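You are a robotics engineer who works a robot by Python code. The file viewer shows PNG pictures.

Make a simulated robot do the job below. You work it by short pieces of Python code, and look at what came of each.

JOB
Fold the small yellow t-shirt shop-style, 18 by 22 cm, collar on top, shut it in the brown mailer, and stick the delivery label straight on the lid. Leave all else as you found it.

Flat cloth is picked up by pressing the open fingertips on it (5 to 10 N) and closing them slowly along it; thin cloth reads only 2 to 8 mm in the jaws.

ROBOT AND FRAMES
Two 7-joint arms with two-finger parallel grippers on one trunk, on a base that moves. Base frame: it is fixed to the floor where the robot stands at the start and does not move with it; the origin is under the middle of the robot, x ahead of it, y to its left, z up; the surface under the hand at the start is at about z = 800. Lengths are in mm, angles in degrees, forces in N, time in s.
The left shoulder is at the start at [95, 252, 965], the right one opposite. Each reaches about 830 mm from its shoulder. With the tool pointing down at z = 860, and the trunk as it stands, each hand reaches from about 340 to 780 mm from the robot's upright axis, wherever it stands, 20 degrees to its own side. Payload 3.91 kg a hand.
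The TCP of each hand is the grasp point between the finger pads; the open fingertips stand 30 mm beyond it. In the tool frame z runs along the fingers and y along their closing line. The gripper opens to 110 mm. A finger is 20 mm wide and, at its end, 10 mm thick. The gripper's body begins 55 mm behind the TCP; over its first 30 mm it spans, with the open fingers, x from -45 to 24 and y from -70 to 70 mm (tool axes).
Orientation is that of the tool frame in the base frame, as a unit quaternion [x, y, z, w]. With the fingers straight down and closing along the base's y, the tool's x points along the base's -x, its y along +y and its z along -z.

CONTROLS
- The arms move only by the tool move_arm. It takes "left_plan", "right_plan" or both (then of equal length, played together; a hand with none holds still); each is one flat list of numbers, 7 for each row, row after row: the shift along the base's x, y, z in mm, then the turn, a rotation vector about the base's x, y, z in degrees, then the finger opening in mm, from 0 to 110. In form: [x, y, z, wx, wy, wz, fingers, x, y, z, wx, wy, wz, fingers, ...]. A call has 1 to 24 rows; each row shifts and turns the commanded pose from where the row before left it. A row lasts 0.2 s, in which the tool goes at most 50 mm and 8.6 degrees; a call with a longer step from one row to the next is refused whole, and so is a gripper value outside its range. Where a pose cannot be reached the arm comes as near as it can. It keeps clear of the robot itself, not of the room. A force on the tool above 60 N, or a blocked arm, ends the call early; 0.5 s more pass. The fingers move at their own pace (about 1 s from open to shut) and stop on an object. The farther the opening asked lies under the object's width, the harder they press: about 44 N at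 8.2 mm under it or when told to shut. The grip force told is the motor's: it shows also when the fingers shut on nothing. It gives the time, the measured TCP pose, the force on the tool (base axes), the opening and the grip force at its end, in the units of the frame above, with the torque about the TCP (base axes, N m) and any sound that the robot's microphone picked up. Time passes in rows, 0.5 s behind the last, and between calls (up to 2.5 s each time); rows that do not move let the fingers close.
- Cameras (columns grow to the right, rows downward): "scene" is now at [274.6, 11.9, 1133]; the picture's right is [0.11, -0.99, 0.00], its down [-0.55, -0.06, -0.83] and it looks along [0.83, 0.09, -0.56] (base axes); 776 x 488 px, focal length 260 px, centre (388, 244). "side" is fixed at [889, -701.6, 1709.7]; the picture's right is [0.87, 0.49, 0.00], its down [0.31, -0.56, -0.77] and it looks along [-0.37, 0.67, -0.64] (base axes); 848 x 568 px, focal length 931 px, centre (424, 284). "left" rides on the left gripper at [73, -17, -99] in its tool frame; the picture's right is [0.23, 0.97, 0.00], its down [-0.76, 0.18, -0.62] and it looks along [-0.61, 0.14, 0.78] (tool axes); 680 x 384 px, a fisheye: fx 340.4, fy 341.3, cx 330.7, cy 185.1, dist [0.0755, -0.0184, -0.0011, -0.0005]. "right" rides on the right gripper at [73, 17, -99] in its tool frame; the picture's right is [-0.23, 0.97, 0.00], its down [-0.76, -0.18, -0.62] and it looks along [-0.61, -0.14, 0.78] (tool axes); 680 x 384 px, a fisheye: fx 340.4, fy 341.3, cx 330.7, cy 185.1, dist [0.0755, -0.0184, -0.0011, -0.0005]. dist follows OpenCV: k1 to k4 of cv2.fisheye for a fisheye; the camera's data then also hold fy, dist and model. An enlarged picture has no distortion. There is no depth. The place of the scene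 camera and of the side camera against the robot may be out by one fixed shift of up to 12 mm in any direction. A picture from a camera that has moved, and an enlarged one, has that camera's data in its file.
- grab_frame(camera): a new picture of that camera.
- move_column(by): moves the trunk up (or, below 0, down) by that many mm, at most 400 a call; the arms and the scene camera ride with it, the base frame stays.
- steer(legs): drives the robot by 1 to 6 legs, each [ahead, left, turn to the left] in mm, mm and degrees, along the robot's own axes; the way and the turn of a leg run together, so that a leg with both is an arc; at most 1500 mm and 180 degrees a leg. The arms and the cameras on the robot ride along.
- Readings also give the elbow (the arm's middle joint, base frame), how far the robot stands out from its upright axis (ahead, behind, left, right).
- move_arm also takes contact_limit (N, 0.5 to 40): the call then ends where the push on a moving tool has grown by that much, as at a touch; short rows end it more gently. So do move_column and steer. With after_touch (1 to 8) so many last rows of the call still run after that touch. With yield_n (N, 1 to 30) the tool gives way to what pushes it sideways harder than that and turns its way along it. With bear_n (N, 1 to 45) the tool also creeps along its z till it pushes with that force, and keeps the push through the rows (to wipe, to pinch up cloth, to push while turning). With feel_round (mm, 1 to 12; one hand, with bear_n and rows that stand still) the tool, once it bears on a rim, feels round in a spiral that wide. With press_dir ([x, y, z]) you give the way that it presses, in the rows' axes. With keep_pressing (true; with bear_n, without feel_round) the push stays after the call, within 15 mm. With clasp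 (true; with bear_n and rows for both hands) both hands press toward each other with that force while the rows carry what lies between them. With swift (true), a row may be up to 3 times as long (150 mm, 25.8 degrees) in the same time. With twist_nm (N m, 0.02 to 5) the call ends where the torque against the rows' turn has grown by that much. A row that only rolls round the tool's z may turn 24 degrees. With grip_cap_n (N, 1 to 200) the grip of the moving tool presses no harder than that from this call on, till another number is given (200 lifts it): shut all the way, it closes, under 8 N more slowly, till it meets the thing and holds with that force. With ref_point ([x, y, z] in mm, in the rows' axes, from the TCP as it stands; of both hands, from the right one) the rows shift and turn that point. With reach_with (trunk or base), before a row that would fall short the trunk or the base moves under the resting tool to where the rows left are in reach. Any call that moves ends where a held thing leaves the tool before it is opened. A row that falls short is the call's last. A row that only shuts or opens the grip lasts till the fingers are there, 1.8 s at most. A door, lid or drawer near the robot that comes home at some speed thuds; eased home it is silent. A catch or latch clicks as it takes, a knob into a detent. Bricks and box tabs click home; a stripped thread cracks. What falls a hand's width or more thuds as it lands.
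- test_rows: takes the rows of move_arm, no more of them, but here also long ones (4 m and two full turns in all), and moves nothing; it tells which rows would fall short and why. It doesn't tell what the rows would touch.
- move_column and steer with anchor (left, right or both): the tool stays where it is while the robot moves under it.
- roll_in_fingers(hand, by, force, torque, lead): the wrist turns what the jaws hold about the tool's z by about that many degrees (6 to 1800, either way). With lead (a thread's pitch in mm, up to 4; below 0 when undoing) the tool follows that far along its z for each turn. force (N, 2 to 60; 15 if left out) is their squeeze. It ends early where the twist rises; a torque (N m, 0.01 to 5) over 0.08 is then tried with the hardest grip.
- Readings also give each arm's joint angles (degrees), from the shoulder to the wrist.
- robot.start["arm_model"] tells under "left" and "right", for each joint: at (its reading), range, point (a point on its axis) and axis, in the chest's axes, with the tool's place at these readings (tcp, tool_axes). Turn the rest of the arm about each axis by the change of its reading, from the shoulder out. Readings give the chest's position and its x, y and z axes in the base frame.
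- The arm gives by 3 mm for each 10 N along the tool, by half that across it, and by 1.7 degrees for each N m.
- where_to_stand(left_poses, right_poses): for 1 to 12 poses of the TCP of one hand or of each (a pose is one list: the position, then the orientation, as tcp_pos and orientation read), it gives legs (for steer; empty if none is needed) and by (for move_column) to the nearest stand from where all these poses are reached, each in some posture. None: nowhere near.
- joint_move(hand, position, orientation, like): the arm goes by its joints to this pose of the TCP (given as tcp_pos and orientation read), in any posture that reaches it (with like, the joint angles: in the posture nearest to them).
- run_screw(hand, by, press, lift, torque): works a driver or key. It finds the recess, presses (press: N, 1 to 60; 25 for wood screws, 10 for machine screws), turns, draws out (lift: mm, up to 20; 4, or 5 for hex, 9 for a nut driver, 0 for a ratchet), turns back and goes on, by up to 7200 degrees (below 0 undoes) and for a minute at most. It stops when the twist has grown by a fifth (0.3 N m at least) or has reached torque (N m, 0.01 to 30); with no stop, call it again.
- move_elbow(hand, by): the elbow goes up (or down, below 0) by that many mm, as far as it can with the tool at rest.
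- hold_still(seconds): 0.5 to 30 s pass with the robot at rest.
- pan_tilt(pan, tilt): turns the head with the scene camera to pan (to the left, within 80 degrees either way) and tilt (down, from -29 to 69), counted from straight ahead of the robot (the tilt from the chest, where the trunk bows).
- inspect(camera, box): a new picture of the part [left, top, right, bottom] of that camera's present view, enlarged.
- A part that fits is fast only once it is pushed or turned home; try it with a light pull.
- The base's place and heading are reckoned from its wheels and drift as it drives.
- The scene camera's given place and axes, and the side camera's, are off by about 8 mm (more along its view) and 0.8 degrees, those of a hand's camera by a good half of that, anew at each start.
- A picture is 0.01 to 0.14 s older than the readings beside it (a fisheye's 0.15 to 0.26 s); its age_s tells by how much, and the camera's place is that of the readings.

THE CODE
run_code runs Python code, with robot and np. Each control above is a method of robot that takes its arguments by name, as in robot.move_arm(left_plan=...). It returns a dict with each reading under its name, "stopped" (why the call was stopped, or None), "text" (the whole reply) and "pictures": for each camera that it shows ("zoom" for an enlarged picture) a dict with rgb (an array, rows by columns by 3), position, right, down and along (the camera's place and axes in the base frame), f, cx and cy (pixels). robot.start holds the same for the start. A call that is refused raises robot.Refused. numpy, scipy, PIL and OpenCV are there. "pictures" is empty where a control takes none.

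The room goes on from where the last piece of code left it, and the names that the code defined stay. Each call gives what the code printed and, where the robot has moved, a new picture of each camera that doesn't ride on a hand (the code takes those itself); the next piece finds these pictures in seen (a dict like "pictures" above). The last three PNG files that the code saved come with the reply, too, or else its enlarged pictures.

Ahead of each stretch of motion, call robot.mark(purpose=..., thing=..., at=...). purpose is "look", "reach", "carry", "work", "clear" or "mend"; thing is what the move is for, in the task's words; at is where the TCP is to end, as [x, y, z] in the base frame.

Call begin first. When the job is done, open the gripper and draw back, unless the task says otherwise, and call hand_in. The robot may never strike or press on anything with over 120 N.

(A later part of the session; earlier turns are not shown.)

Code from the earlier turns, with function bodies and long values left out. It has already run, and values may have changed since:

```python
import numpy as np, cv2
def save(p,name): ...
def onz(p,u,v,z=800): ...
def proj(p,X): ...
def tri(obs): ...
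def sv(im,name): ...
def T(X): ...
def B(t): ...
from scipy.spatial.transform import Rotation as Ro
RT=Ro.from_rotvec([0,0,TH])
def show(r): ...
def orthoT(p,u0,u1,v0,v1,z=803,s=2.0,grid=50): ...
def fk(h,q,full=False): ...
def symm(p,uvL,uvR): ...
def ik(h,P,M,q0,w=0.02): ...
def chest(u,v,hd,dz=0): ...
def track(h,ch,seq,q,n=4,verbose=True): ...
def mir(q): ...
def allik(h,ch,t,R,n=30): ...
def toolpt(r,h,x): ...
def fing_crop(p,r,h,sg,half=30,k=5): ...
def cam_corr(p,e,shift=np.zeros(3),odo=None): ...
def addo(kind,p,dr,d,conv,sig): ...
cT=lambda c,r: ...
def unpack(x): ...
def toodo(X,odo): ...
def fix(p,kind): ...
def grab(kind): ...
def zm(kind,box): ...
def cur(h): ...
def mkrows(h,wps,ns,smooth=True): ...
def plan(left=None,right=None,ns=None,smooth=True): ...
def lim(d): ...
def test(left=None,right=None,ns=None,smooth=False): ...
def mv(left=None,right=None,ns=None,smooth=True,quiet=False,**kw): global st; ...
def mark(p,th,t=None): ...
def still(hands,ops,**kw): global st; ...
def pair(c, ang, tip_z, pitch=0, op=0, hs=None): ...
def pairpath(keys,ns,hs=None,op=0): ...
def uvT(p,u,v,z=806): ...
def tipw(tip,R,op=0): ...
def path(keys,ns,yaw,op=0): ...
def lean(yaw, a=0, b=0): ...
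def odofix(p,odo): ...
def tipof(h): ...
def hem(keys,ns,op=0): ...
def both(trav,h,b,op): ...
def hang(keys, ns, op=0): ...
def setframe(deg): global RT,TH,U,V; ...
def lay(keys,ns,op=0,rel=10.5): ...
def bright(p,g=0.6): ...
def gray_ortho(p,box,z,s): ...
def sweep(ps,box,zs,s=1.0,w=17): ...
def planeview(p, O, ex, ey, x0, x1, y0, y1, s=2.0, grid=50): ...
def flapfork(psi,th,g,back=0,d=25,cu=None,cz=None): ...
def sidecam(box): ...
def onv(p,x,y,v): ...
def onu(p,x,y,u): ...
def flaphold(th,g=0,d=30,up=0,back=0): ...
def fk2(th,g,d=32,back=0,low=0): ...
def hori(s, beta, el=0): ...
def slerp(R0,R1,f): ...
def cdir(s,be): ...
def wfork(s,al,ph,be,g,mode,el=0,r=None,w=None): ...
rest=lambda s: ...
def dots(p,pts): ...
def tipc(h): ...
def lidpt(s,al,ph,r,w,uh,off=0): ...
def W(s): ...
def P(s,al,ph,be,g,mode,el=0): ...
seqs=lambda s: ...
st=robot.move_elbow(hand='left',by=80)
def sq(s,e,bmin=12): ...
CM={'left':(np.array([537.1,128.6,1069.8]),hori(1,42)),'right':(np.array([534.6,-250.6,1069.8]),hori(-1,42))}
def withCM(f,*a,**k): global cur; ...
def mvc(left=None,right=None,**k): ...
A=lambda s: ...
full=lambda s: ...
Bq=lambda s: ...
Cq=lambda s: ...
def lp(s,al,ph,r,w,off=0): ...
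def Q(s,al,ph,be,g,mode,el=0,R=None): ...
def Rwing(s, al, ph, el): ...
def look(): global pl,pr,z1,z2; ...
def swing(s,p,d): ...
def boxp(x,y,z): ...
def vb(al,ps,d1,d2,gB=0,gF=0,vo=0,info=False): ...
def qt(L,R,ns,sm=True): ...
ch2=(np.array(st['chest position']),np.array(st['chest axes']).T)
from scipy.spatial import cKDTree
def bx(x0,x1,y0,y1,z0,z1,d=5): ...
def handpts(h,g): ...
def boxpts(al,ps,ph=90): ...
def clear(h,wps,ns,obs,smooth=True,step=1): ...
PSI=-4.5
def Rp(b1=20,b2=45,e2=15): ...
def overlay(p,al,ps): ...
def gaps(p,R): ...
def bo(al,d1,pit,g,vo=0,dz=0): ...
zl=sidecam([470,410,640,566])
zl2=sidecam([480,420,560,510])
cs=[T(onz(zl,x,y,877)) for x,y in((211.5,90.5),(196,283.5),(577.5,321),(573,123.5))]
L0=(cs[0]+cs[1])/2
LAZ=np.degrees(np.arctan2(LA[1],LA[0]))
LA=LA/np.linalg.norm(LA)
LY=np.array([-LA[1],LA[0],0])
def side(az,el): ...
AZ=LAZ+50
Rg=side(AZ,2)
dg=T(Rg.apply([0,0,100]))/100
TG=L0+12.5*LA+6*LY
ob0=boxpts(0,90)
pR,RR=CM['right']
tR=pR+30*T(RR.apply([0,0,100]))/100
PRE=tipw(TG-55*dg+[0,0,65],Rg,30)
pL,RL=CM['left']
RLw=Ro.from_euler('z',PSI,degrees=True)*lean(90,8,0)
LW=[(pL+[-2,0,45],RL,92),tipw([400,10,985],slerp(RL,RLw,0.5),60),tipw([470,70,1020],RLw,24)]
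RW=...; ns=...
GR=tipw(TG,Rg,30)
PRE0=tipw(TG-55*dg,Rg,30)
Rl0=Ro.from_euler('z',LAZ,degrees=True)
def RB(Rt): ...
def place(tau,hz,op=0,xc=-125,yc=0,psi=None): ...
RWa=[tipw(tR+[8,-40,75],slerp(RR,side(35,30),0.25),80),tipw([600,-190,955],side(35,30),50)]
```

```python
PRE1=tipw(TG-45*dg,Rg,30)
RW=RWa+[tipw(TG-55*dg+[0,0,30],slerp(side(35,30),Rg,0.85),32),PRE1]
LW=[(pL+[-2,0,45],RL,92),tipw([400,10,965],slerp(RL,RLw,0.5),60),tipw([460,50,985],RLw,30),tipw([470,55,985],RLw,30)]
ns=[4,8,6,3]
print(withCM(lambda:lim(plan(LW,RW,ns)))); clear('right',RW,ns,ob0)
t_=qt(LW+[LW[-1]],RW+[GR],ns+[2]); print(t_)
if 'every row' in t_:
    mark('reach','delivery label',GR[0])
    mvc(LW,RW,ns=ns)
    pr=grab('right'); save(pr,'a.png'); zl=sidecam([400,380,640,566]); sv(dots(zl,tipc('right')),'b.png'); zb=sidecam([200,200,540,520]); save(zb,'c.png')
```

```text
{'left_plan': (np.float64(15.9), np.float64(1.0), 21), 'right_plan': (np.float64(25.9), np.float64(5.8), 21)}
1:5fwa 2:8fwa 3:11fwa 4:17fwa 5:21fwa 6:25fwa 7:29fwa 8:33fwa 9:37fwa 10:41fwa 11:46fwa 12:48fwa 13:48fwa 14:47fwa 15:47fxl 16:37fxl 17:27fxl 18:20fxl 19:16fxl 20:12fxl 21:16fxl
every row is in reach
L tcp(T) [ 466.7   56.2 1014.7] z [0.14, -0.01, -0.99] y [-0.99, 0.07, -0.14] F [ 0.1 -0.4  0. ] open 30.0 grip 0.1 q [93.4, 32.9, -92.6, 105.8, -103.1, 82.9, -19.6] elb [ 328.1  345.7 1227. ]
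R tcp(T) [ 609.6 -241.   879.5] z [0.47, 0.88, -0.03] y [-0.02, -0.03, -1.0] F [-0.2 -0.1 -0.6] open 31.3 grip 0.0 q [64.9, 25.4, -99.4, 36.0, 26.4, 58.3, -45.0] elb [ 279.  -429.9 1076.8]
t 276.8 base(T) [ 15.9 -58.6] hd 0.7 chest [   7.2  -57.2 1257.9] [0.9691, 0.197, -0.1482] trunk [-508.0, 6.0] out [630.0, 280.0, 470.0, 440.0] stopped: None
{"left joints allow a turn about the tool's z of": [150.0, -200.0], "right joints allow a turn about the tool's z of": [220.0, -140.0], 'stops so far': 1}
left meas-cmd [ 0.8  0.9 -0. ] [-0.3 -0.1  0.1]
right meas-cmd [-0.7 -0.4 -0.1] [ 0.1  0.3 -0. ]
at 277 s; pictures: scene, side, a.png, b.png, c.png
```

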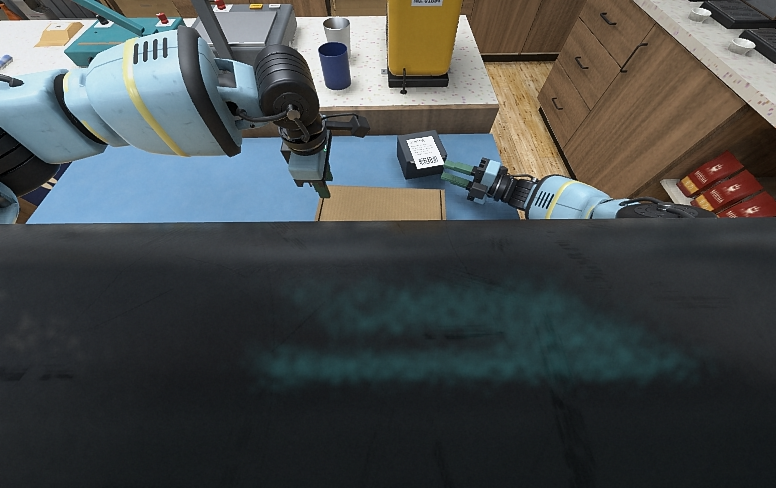

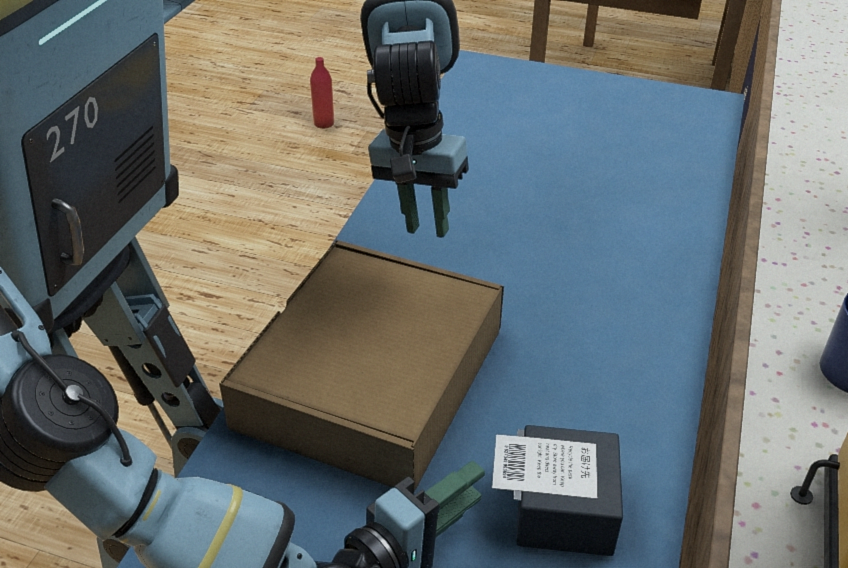

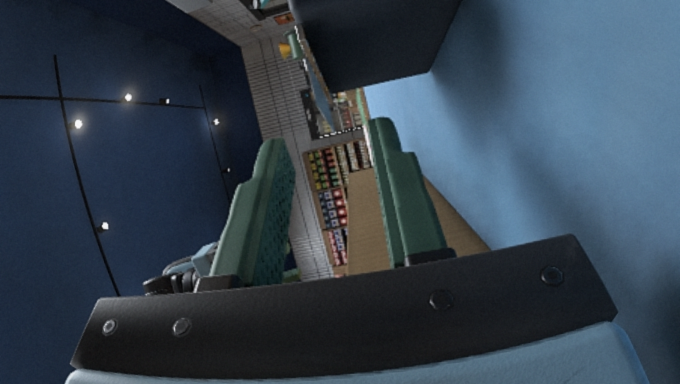

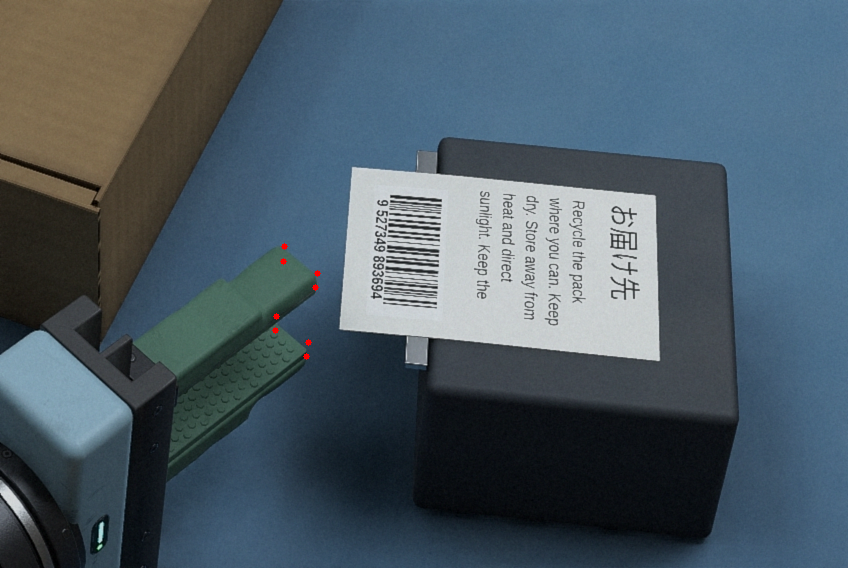

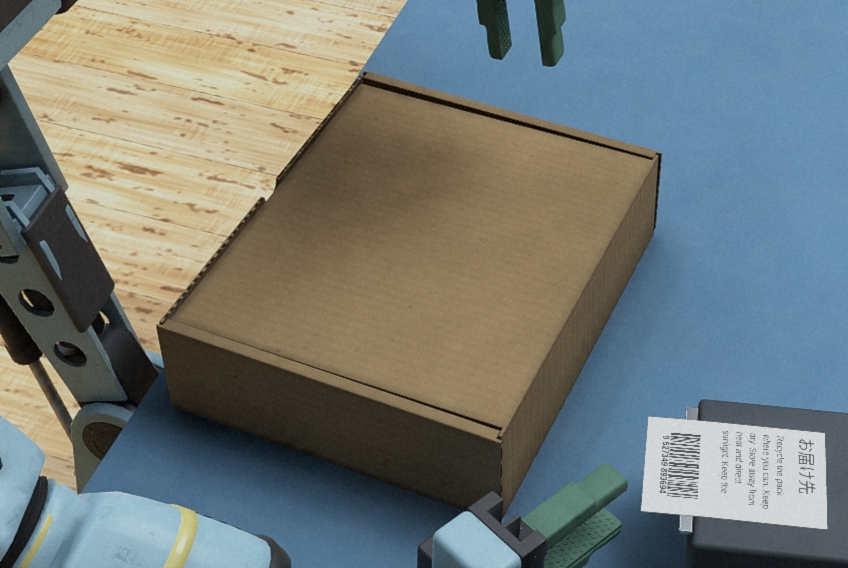

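```python
zr=zm('right',[250,0,420,170]); im=dots(zr,[B(c) for c in cs]+[toolpt(st,'right',[0,0,30])]).astype(float); sv((255*(im/255)**0.7).astype(np.uint8),'a.png')
zs=zm('scene',[390,120,490,200]); sv(dots(zs,tipc('right')+[B(c) for c in cs]),'b.png')
print(T(zr['position']),[proj(zr,B(c)).round() for c in cs],[proj(zr,B(c+[0,0,-5])).round() for c in cs])
```

```text
[ 630.1 -359.2  863.3] [array([342., 547.]), array([273., 434.]), array([  76., -519.]), array([212., -77.])] [array([370., 540.]), array([317., 423.]), array([ 117., -533.]), array([239., -85.])]
at 277 s; pictures: a.png, b.png
```

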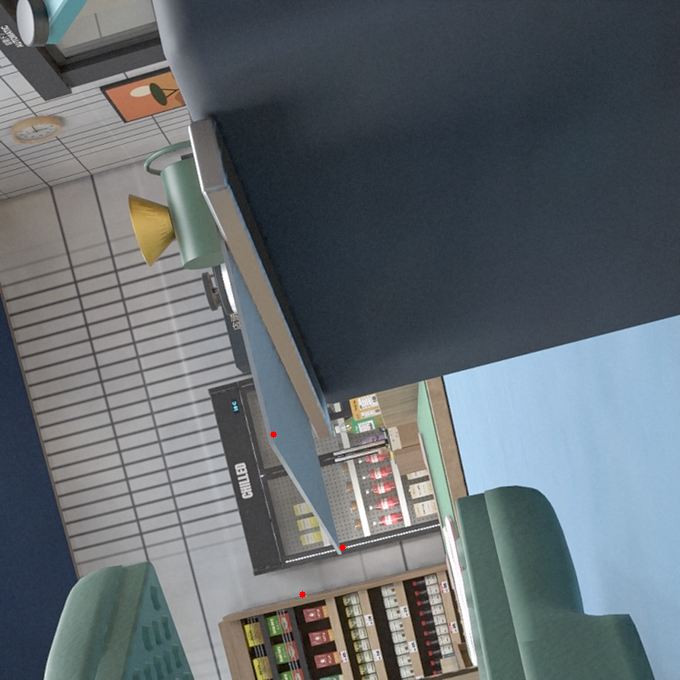

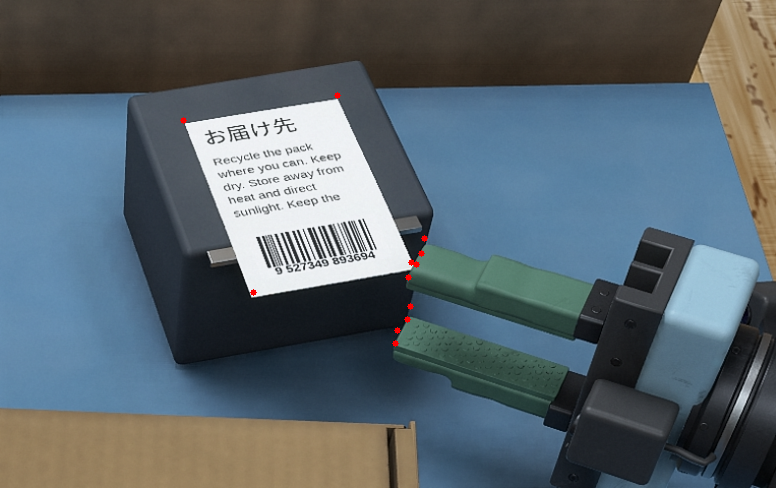

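```python
clear('right',[GR],[3],ob0)
mark('reach','delivery label',GR[0])
mvc(None,[(GR[0],Rg,16)],ns=[4])
zr=zm('right',[250,40,420,210]); im=np.asarray(zr['rgb']).astype(float); sv((255*(im/255)**0.7).astype(np.uint8),'a.png')
zl=sidecam([450,410,610,540]); save(zl,'b.png')
if not st['stopped'] and np.linalg.norm(st['right_ft_force'])<2.5:
    still(['right'],[0,0,0,0,0],grip_cap_n=12)
    zl2=sidecam([450,410,610,540]); save(zl2,'c.png')
```

```text
1:14fxl 2:14fxl 3:12fdi
L tcp(T) [ 466.6   56.  1014.5] z [0.14, -0.02, -0.99] y [-0.99, 0.08, -0.14] F [ 0.1 -0.5  0.1] open 30.0 grip 0.1 q [93.4, 32.9, -92.7, 105.8, -103.1, 82.9, -19.6] elb [ 328.1  345.7 1227. ]
R tcp(T) [ 631.2 -201.7  877.6] z [0.47, 0.88, -0.04] y [-0.02, -0.04, -1.0] F [-0.3 -0.1 -0.6] open 16.3 grip 0.0 q [64.8, 14.7, -99.4, 21.3, 24.9, 61.1, -41.3] elb [ 293.5 -369.5 1068. ]
t 278.1 base(T) [ 15.9 -58.7] hd 0.7 chest [   7.2  -57.2 1257.9] [0.9691, 0.197, -0.1483] trunk [-508.0, 6.0] out [650.0, 280.0, 470.0, 390.0] stopped: None
{"right joints allow a turn about the tool's z of": [210.0, -130.0], 'stops so far': 1}
left meas-cmd [ 0.8  0.7 -0.2] [-0.3 -0.  -0. ]
right meas-cmd [-0.  -0.7 -0.4] [-0.5  0.3 -0. ]
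L tcp(T) [ 466.3   56.1 1014.2] z [0.14, -0.02, -0.99] y [-0.99, 0.08, -0.14] F [ 0.2 -0.5  0.1] open 30.0 grip 0.0 q [93.4, 32.9, -92.7, 105.8, -103.1, 82.9, -19.6] elb [ 328.1  345.7 1227. ]
R tcp(T) [ 631.2 -201.8  880.4] z [0.47, 0.88, -0.02] y [-0.01, -0.01, -1.0] F [ 1.1 -0.9  4.7] open 0.4 grip 28.4 q [64.4, 13.5, -98.8, 18.6, 25.3, 63.3, -41.1] elb [ 292.9 -362.4 1065.9]
t 279.8 base(T) [ 15.9 -58.7] hd 0.7 chest [   7.   -57.2 1257.9] [0.9691, 0.197, -0.1481] trunk [-508.0, 6.0] out [650.0, 280.0, 470.0, 380.0] stopped: None
{'left_mean force': [0.21, -0.4, 0.12], 'right_mean force': [0.29, -0.45, 3.04], "right joints allow a turn about the tool's z of": [210.0, -130.0], 'stops so far': 1}
at 280 s; pictures: scene, side, a.png, b.png, c.png
```

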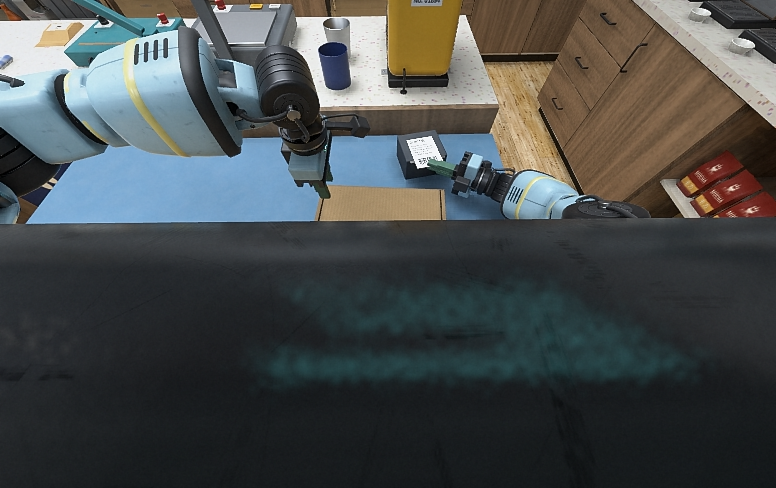

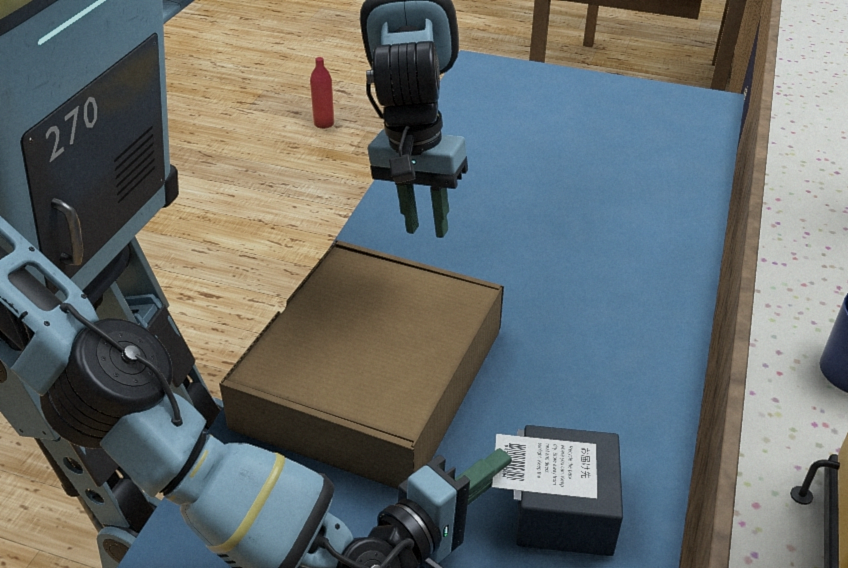

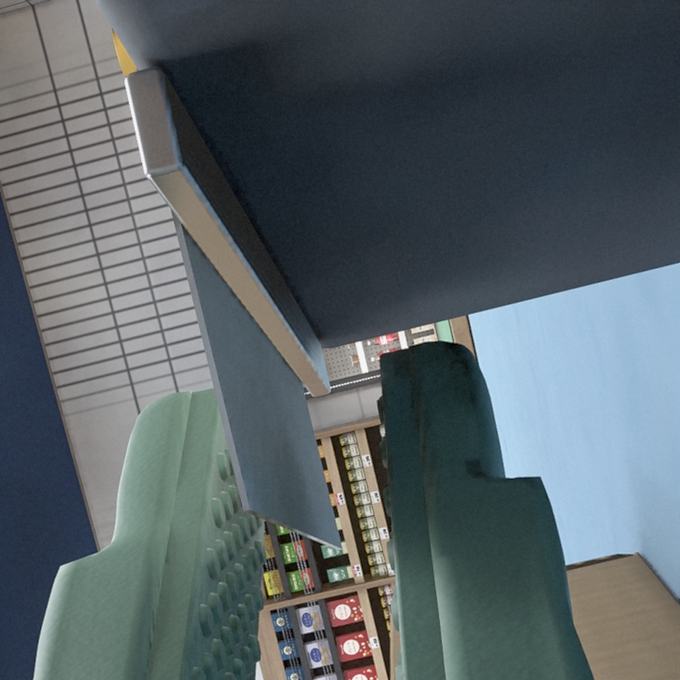

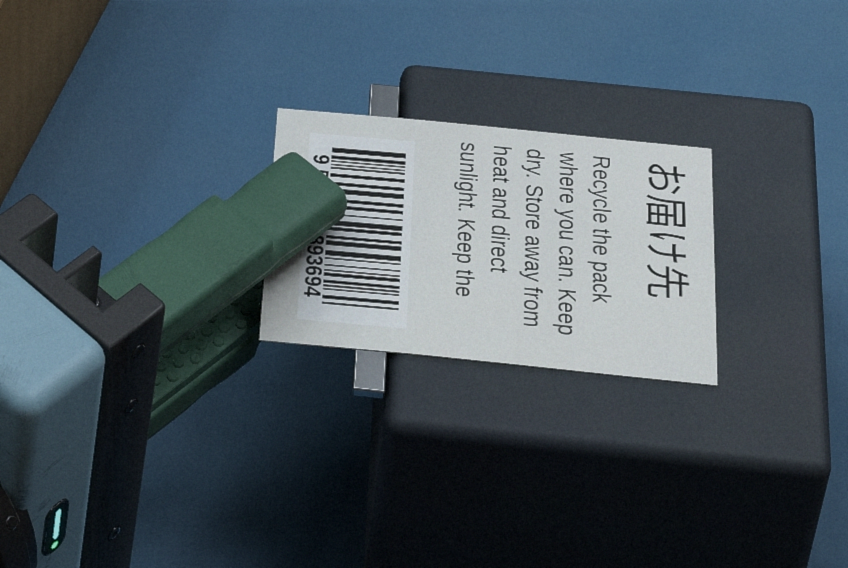

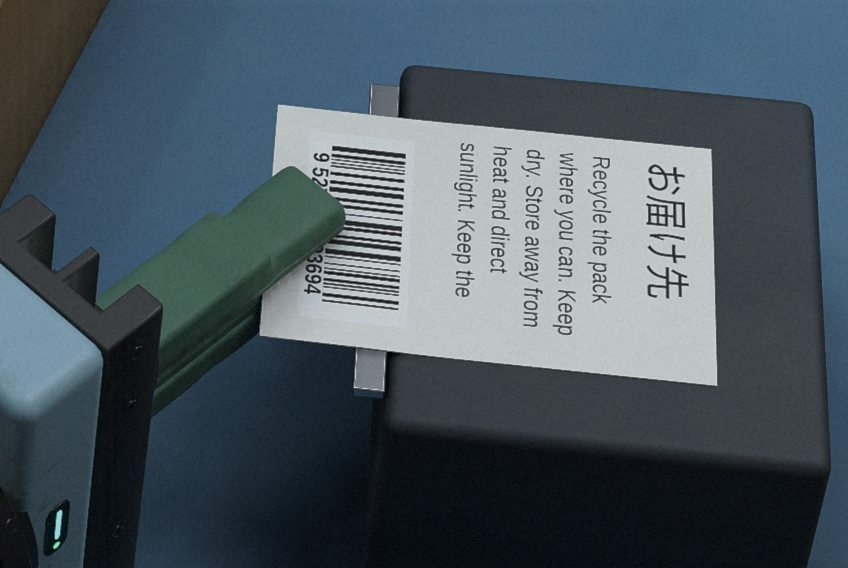

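```python
p,R=CM['right']
mark('carry','delivery label',p-20*LA+[0,0,30])
mvc(None,[(p-8*LA+[0,0,10],R,0),(p-20*LA+[0,0,30],R,0)],ns=[3,3],contact_limit=11)
pr=grab('right'); save(pr,'a.png'); zl=sidecam([430,390,630,560]); save(zl,'b.png'); zs=zm('scene',[390,120,490,200]); save(zs,'c.png')
```

```text
L tcp(T) [ 466.6   56.1 1014.5] z [0.14, -0.02, -0.99] y [-0.99, 0.07, -0.14] F [ 0.1 -0.6  0.1] open 30.0 grip 0.0 q [93.4, 32.9, -92.7, 105.8, -103.1, 82.9, -19.6] elb [ 328.1  345.7 1227. ]
R tcp(T) [ 611.6 -206.7  907.5] z [0.47, 0.88, -0.04] y [-0.02, -0.03, -1.0] F [-0.3  0.2 -0.9] open 0.3 grip 27.4 q [67.0, 28.5, -97.0, 48.5, 25.6, 48.6, -46.5] elb [ 280.6 -446.7 1092. ]
t 281.9 base(T) [ 15.9 -58.7] hd 0.7 chest [   7.3  -57.2 1257.9] [0.9691, 0.197, -0.1484] trunk [-508.0, 6.0] out [630.0, 280.0, 470.0, 450.0] stopped: None
{"right joints allow a turn about the tool's z of": [230.0, -140.0], 'stops so far': 1}
left meas-cmd [ 0.8  0.8 -0.2] [-0.3 -0.   0.1]
right meas-cmd [-0.1 -1.6 -0.5] [-0.1 -0.  -0. ]
at 282 s; pictures: scene, side, a.png, b.png, c.png
```

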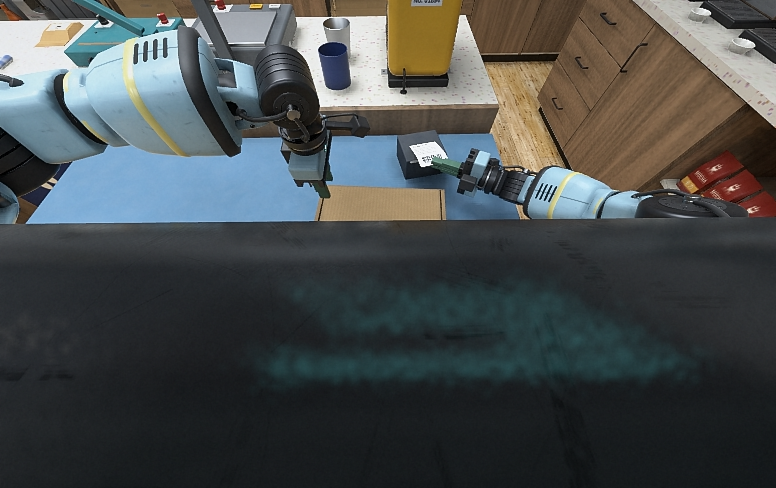

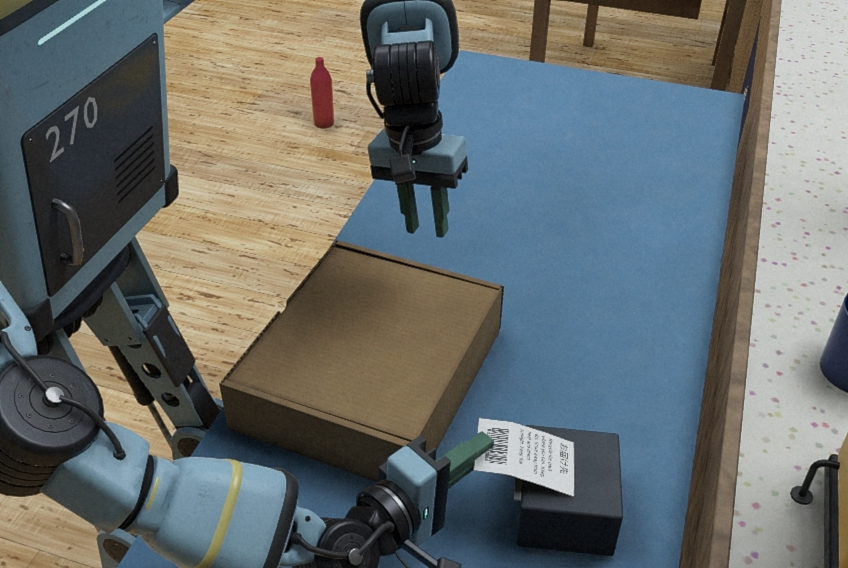

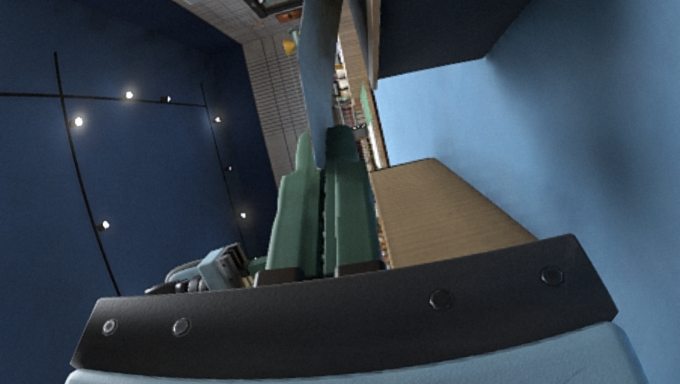

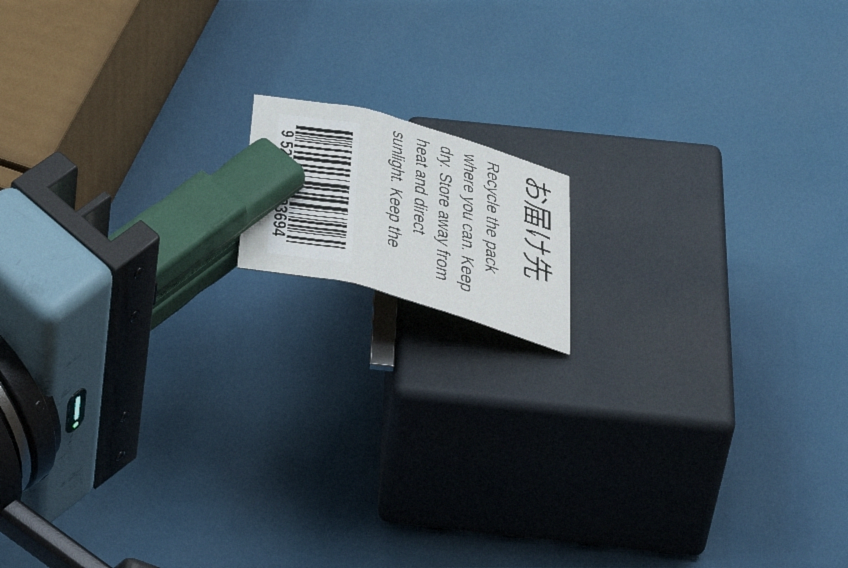

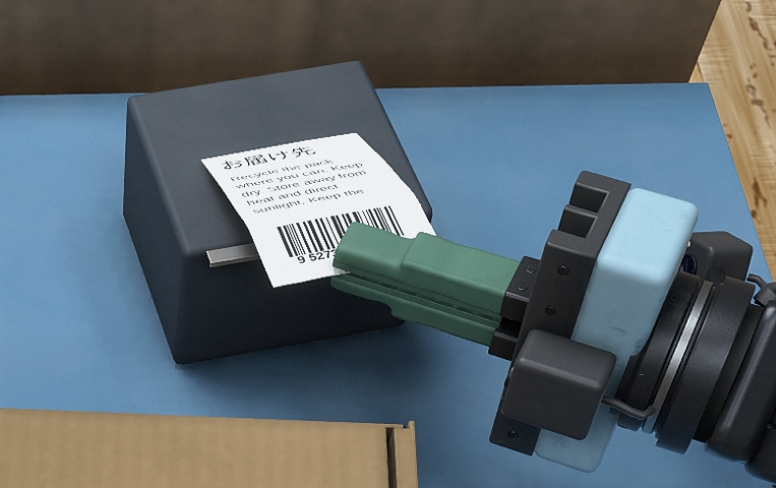

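```python
zb=sidecam([200,200,540,520])
q=[T(onz(zb,x,y,885)) for x,y in((364,73),(661,154),(501,438),(157,323))]; print(q)   # FL BL BR FR
yaws=[np.degrees(np.arctan2(*(q[1]-q[0])[[1,0]])),np.degrees(np.arctan2(*(q[2]-q[3])[[1,0]])),np.degrees(np.arctan2(*(q[0]-q[3])[[1,0]]))-90,np.degrees(np.arctan2(*(q[1]-q[2])[[1,0]]))-90]; print(yaws,np.mean(q,0))
PSI=float(np.mean(yaws)); cen=np.mean(q,0); HC=cen+Ro.from_euler('z',PSI,degrees=True).apply([125.5,0,1]); print(PSI,HC)
def placeN(xN,zN,tau,op=0,yc=0,psi=None):
    psi=PSI if psi is None else psi
    Rl=Ro.from_euler('z',psi,degrees=True)*Ro.from_euler('y',tau,degrees=True); D=Rl*Rl0.inv()
    return (boxp(xN,yc,zN)+D.apply(GR[0]-L0),RB(D)*Rg,op)
p,R=CM['right']; H1=placeN(-150,105,0)
RW=[(p-8*LA+[0,0,62],R,0),(np.array([520,-150,992.]),slerp(R,H1[1],0.5),0),H1]; ns=[4,4,5]
print(H1[0]); t_=qt(None,RW,ns); print(t_)
if 'every row' in t_:
    mark('carry','delivery label',H1[0])
    mvc(None,RW,ns=ns)
    pr=grab('right'); save(pr,'a.png'); zl=sidecam([260,220,480,420]); save(zl,'b.png'); pl=grab('left'); save(pl,'c.png')
```

```text
[array([316.4, 120.9, 885. ]), array([569.5, 102.7, 885. ]), array([ 543.2, -200. ,  885. ]), array([ 289.1, -181.6,  885. ])]
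[np.float64(-4.097743502678653), np.float64(-4.149719186595567), np.float64(-5.150832316465497), np.float64(-4.966487679742912)] [429.6 -39.5 885. ]
-4.591195671370657 [554.7 -49.5 886. ]
[397.  -53.9 992. ]
every row is in reach
L tcp(T) [ 466.5   56.3 1014.5] z [0.14, -0.02, -0.99] y [-0.99, 0.07, -0.14] F [ 0.1 -0.5  0.1] open 30.0 grip 0.0 q [94.3, 32.9, -93.8, 105.8, -102.6, 82.1, -19.4] elb [ 328.   345.7 1231.1]
R tcp(T) [396.4 -54.1 991.8] z [0.7, 0.71, -0.03] y [-0.02, -0.03, -1.0] F [-0.2 -0.2 -1. ] open 0.3 grip 28.2 q [8.9, 19.0, -40.4, 120.2, 14.2, -19.2, -89.0] elb [  46.3 -399.4  933.8]
t 284.9 base(T) [ 15.9 -58.6] hd 0.7 chest [   7.1  -57.  1257.9] [0.9691, 0.197, -0.1485] trunk [-508.0, 6.0] out [500.0, 280.0, 470.0, 420.0] stopped: None
{"right joints allow a turn about the tool's z of": [80.0, -220.0], 'stops so far': 1}
left meas-cmd [ 0.6  1.  -0.2] [-0.3 -0.   0.1]
right meas-cmd [-0.6 -0.2 -0.2] [-0.  -0.2 -0.1]
at 285 s; pictures: scene, side, a.png, b.png, c.png
```

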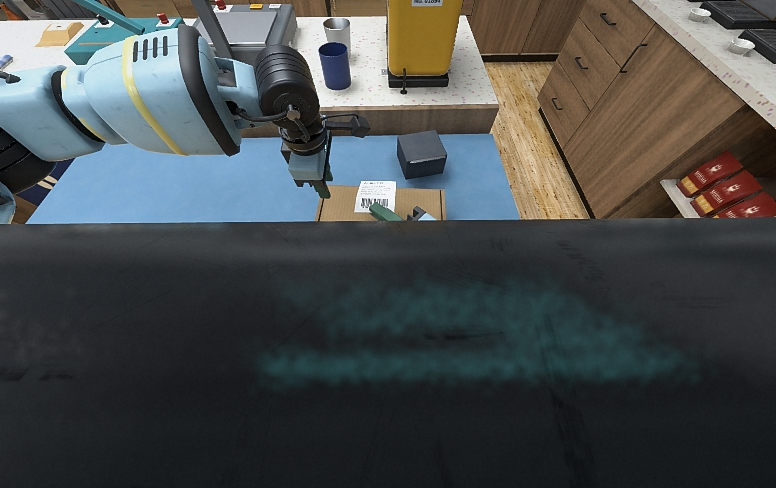

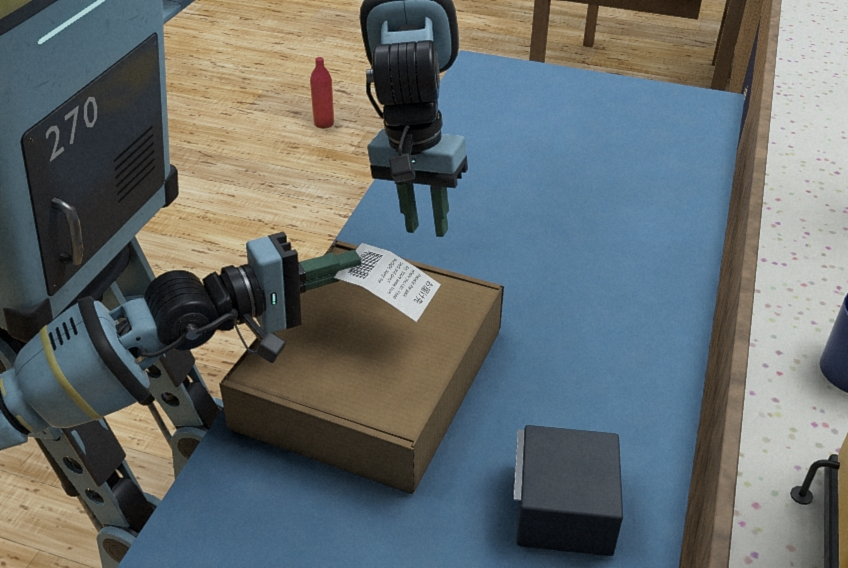

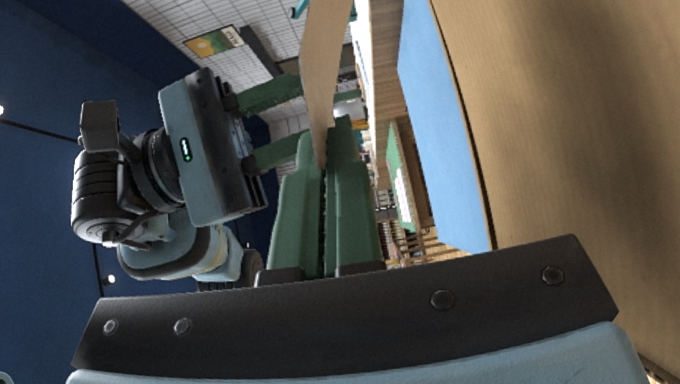

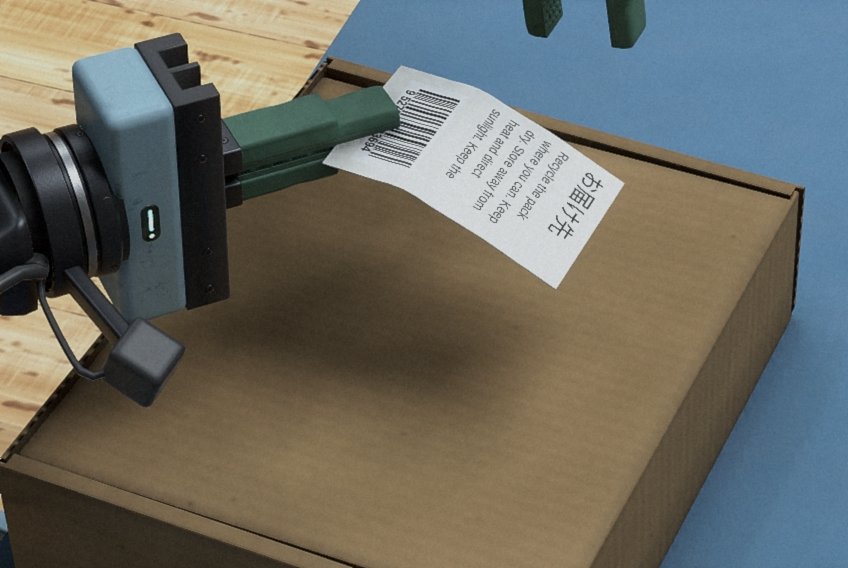

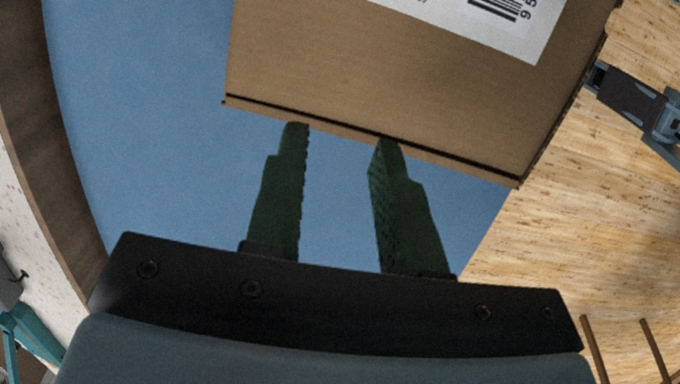

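```python
zs=zm('scene',[310,165,455,225]); save(zs,'a.png')
zl=sidecam([320,230,450,330]); save(zl,'b.png')
zq=zm('right',[240,0,400,180]); save(zq,'c.png')
```

```text
at 285 s; pictures: a.png, b.png, c.png
```

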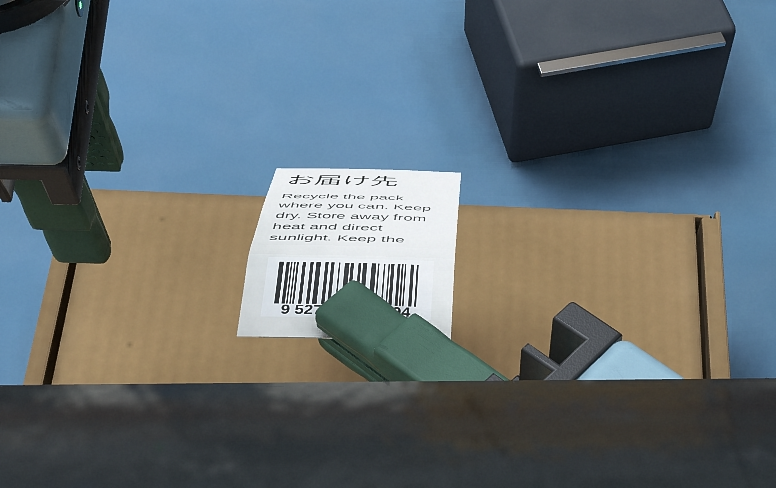

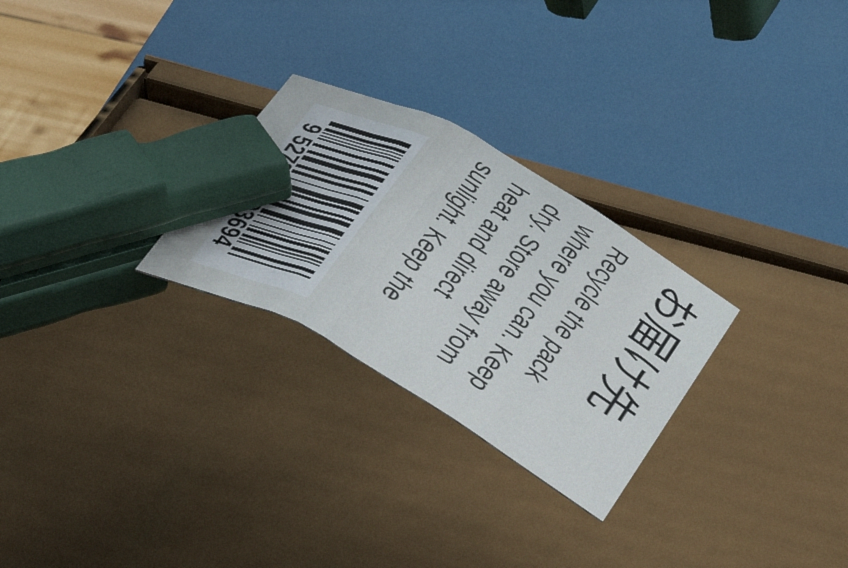

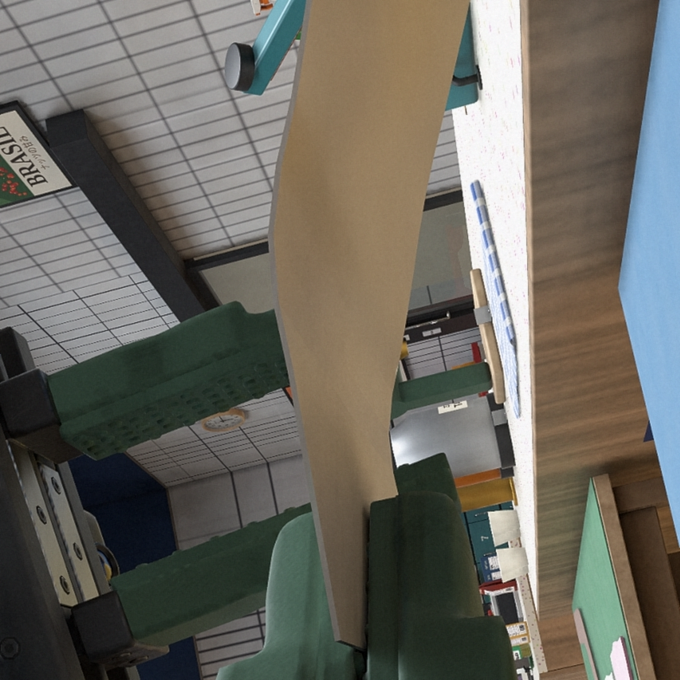

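```python
def tob(X): return Ro.from_euler('z',-PSI,degrees=True).apply(np.array(X)-HC)
LP={}
for nm,o in [('NL',[(zs,237.5,336),(zl,294,74)]),('FL',[(zs,276,168),(zl,740,311)]),('FR',[(zs,461.5,172.5),(zl,603,520)]),('HL',[(zs,249,255),(zl,450,120)]),('HR',[(zs,456,260),(zl,292,319)])]:
    X,e=tri(o); LP[nm]=T(X); print(nm,T(X),tob(T(X)).round(1),e)
LP['NR']=T(onz(zl,135,269,LP['NL'][2]+1.2)); print('NR',tob(LP['NR']).round(1))
az=lambda a,b:np.degrees(np.arctan2(b[1]-a[1],b[0]-a[0]))
print('long edges',az(LP['NL'],LP['FL']),az(LP['NR'],LP['FR']),'far edge',az(LP['FR'],LP['FL'])-90)
# the lid in the scene camera
a,b=T(onz(zs,92,189.5,887)),T(onz(zs,695,214.5,887)); print('hinge',a,b,az(b,a)-90)
a,b=T(onz(zs,695,216,886)),T(onz(zs,703,378,885)); print('lid right',a,b,az(b,a))
a,b=T(onz(zs,76,264,886)),T(onz(zs,52,384,885)); print('lid left',a,b,az(b,a))
print(tob(T(onz(zs,695,214.5,887))).round(1))
```

```text
NL [404.4   4.7 989.8] [-154.2   42.1  103.8] [0.7, 0.7]
FL [511.2  -3.7 958.1] [-47.   42.2  72.1] [0.5, 0.5]
FR [505.  -79.7 960.4] [-47.  -34.   74.4] [0.8, 0.8]
HL [441.8   2.1 988.6] [-116.6   42.4  102.6] [0.8, 0.8]
HR [434.8 -74.2 991.6] [-117.5  -34.2  105.6] [0.5, 0.5]
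NR [-154.9  -31.8  105. ]
long edges -4.515496351215021 -5.744956039452238 far edge -4.655448940072006
hinge [564.4  90.8 887. ] [ 541.9 -193.3  887. ] -4.515276839545507
lid right [ 541.9 -193.5  886. ] [ 451.5 -186.2  885. ] -4.5758107084050055
lid left [520.8  94.5 886. ] [455.5  99.2 885. ] -4.109343558754475
[  -1.2 -144.3    1. ]
at 285 s; pictures: none, as the robot has not moved
```

```python
Rbx=Ro.from_euler('z',PSI,degrees=True); Nn=boxp(-154.5,4.1,104.4); pc,Rc=CM['right']
def lab(xN,zN,tau,op=0,y=0):
    D=Rbx*Ro.from_euler('y',tau,degrees=True)*Ro.from_euler('x',2.0,degrees=True)*Rbx.inv()
    return (boxp(xN,y,zN)+D.apply(pc-Nn),RB(D)*Rc,op)
P1=lab(-161.5,66,20); P2=lab(-169,45.5,34)
Rp_=Rbx*lean(180,0,0)
def dab(x,z,g=40,y=0): return tipw(boxp(x,y,z+1.5),Rp_,g)
def hp(h,w): M=(RT.inv()*w[1]).as_matrix(); return {k:w[0]+v@M.T for k,v in handpts(h,w[2]).items()}
for w in(P1,lab(-165,56,27),P2): print({k:round(v[:,2].min()-886) for k,v in hp('right',w).items()},round(cKDTree(np.vstack(list(hp('right',w).values()))).query(np.vstack(list(hp('left',dab(-84,0)).values())))[0].min()))
pL,RL=CM['left']
LW=[tipw(boxp(-70,70,95),slerp(RL,Rp_,0.55),36),dab(-80,70),dab(-84,45)]
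RW=[lab(-157,92,8),lab(-160,76,16),P1]; ns=[6,5,3]
t_=qt(LW+[dab(-84,0),dab(-163,0)],RW+[P2,lab(-230,60,30,14,-20)],ns+[2,3]); print(t_,withCM(lambda:lim(plan(LW,RW,ns))))
if 'every row' in t_:
    mark('carry','delivery label',P1[0])
    mvc(LW,RW,ns=ns)
    zs=zm('scene',[310,150,455,225]); save(zs,'a.png'); zl=sidecam([290,230,470,400]); save(zl,'b.png'); pl=grab('left'); save(pl,'c.png')
```

```text
{'fing': 49, 'body': 8, 'cam': 27} 20
{'fing': 36, 'body': 4, 'cam': 17} 28
{'fing': 24, 'body': 0, 'cam': 8} 37
every row is in reach {'left_plan': (np.float64(19.5), np.float64(8.3), 14), 'right_plan': (np.float64(3.4), np.float64(1.6), 14)}
L tcp(T) [471.7 -42.3 961.8] z [-0.0, -0.0, -1.0] y [-0.08, -1.0, 0.0] F [ 0.1 -0.3 -0.1] open 39.0 grip 0.0 q [85.1, 14.1, -89.6, 85.5, -102.6, 86.1, 68.2] elb [ 353.2  241.9 1179.1]
R tcp(T) [389.3 -58.4 953.2] z [0.66, 0.72, -0.23] y [-0.36, 0.03, -0.93] F [-0.2 -0.1 -0.5] open 0.3 grip 27.7 q [7.3, 17.9, -38.0, 120.3, 22.0, -31.3, -81.1] elb [  38.4 -394.4  932.1]
t 288.2 base(T) [ 15.9 -58.7] hd 0.7 chest [   7.2  -57.2 1257.9] [0.9691, 0.197, -0.1483] trunk [-508.0, 6.0] out [560.0, 280.0, 370.0, 410.0] stopped: None
{"left joints allow a turn about the tool's z of": [240.0, -120.0], "right joints allow a turn about the tool's z of": [50.0, -230.0], 'stops so far': 1}
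left meas-cmd [ 0.8  0.5 -0.7] [-0.1  0.1  0.1]
right meas-cmd [-0.8 -0.9 -0.4] [-0.4  0.1  0.1]
at 288 s; pictures: scene, side, a.png, b.png, c.png
```

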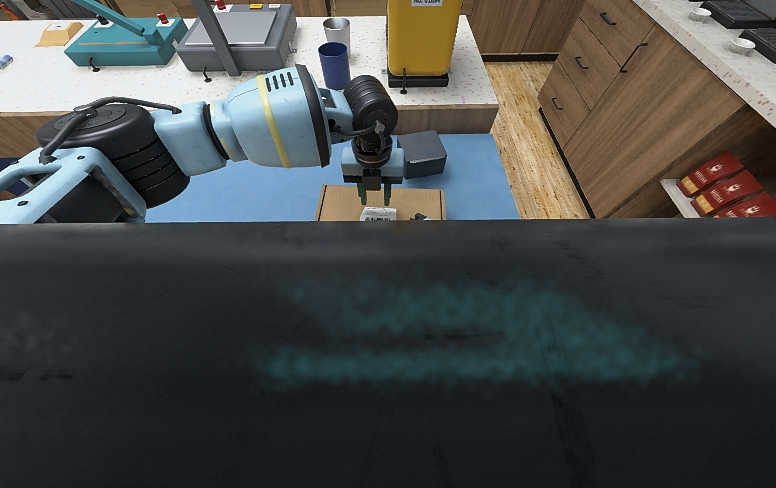

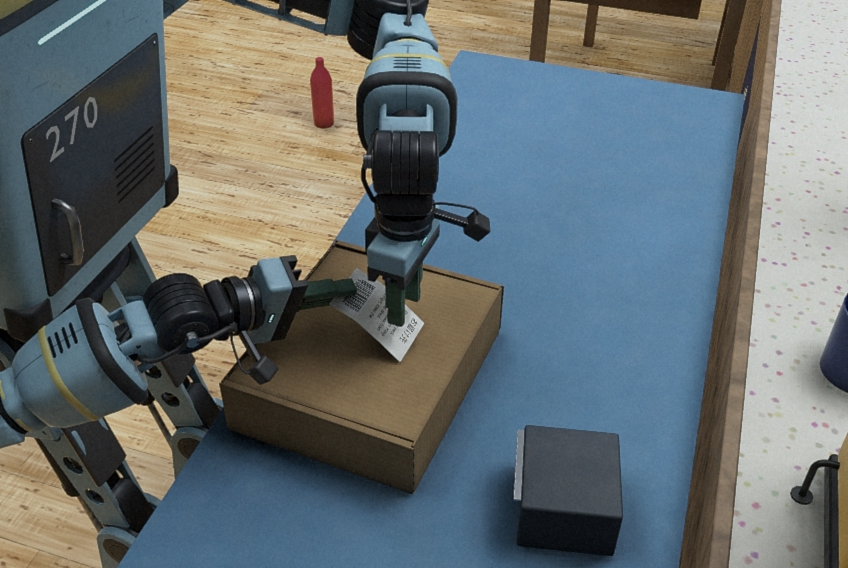

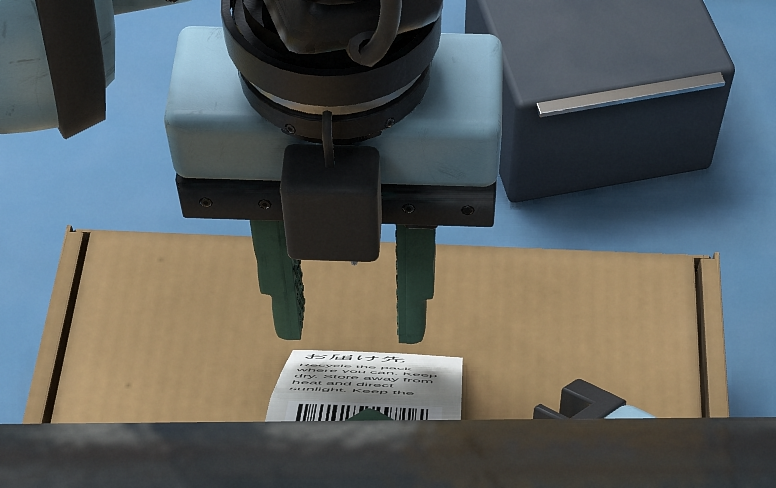

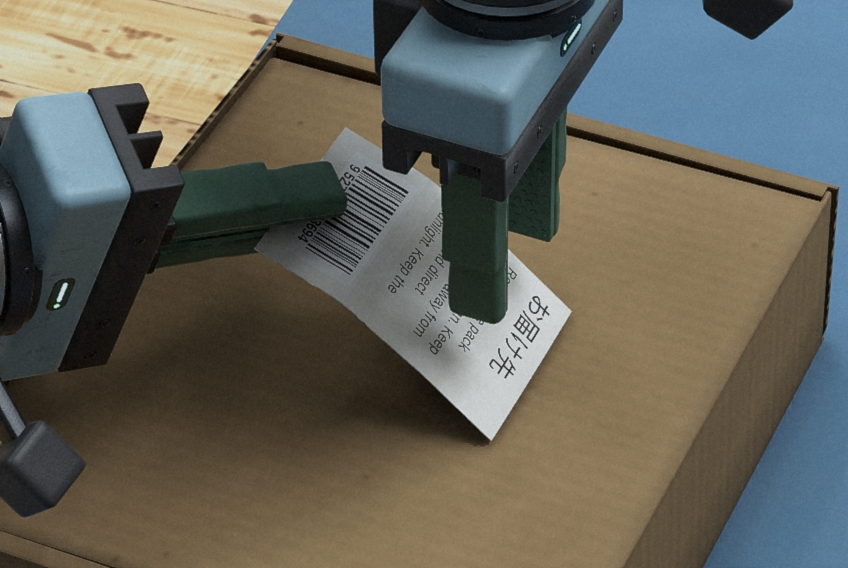

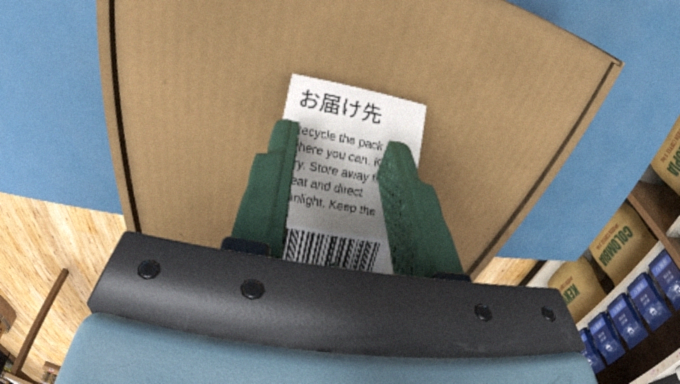

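```python
E_={}
for nm,o in [('FL',[(zs,293,349.5),(zl,572,311)]),('FR',[(zs,462.5,357.5),(zl,490,440)]),('FL3',[(zl,572,311),(pl,293,73)]),('FR3',[(zl,490,440),(pl,426,105)])]:
    X,e=tri(o); E_[nm]=T(X); print(nm,tob(T(X)).round(1),e)
print(az(E_['FR'],E_['FL'])-90,az(E_['FR3'],E_['FL3'])-90)
for z in(886,890): 
    a,b=T(onz(zs,293,349.5,z)),T(onz(zs,462.5,357.5,z)); print('scene',az(b,a)-90,end=' ')
    a,b=T(onz(pl,293,73,z)),T(onz(pl,426,105,z)); print('left',az(b,a)-90,tob(a).round(1),tob(b).round(1))
sv(np.asarray(planeview(pl,HC,Rbx.apply([0,-1,0]),Rbx.apply([1,0,0]),-170,170,-200,20,s=2.5,grid=20)),'a.png')
print(tob(T(onz(zl,346,128,886+66))).round(1),tob(T(onz(zl,255,249,886+66))).round(1))
```

```text
FL [-66.7  38.7   2.4] [0.6, 0.6]
FR [-67.2 -37.6   2.5] [0.4, 0.4]
FL3 [-64.   28.8  13.8] [1.9, 1.9]
FR3 [-66.  -44.1  11. ] [2.3, 2.3]
-4.9662389044815995 -6.227056720549456
scene -4.780796792994579 left -5.672727466372905 [-71.3  29.1   0. ] [-72.8 -49.1   0. ]
scene -4.780796792994565 left -5.672727466372919 [-69.8  29.    4. ] [-71.2 -47.4   4. ]
[-159.7   36.    66. ] [-159.6  -39.5   66. ]
at 288 s; pictures: a.png
```

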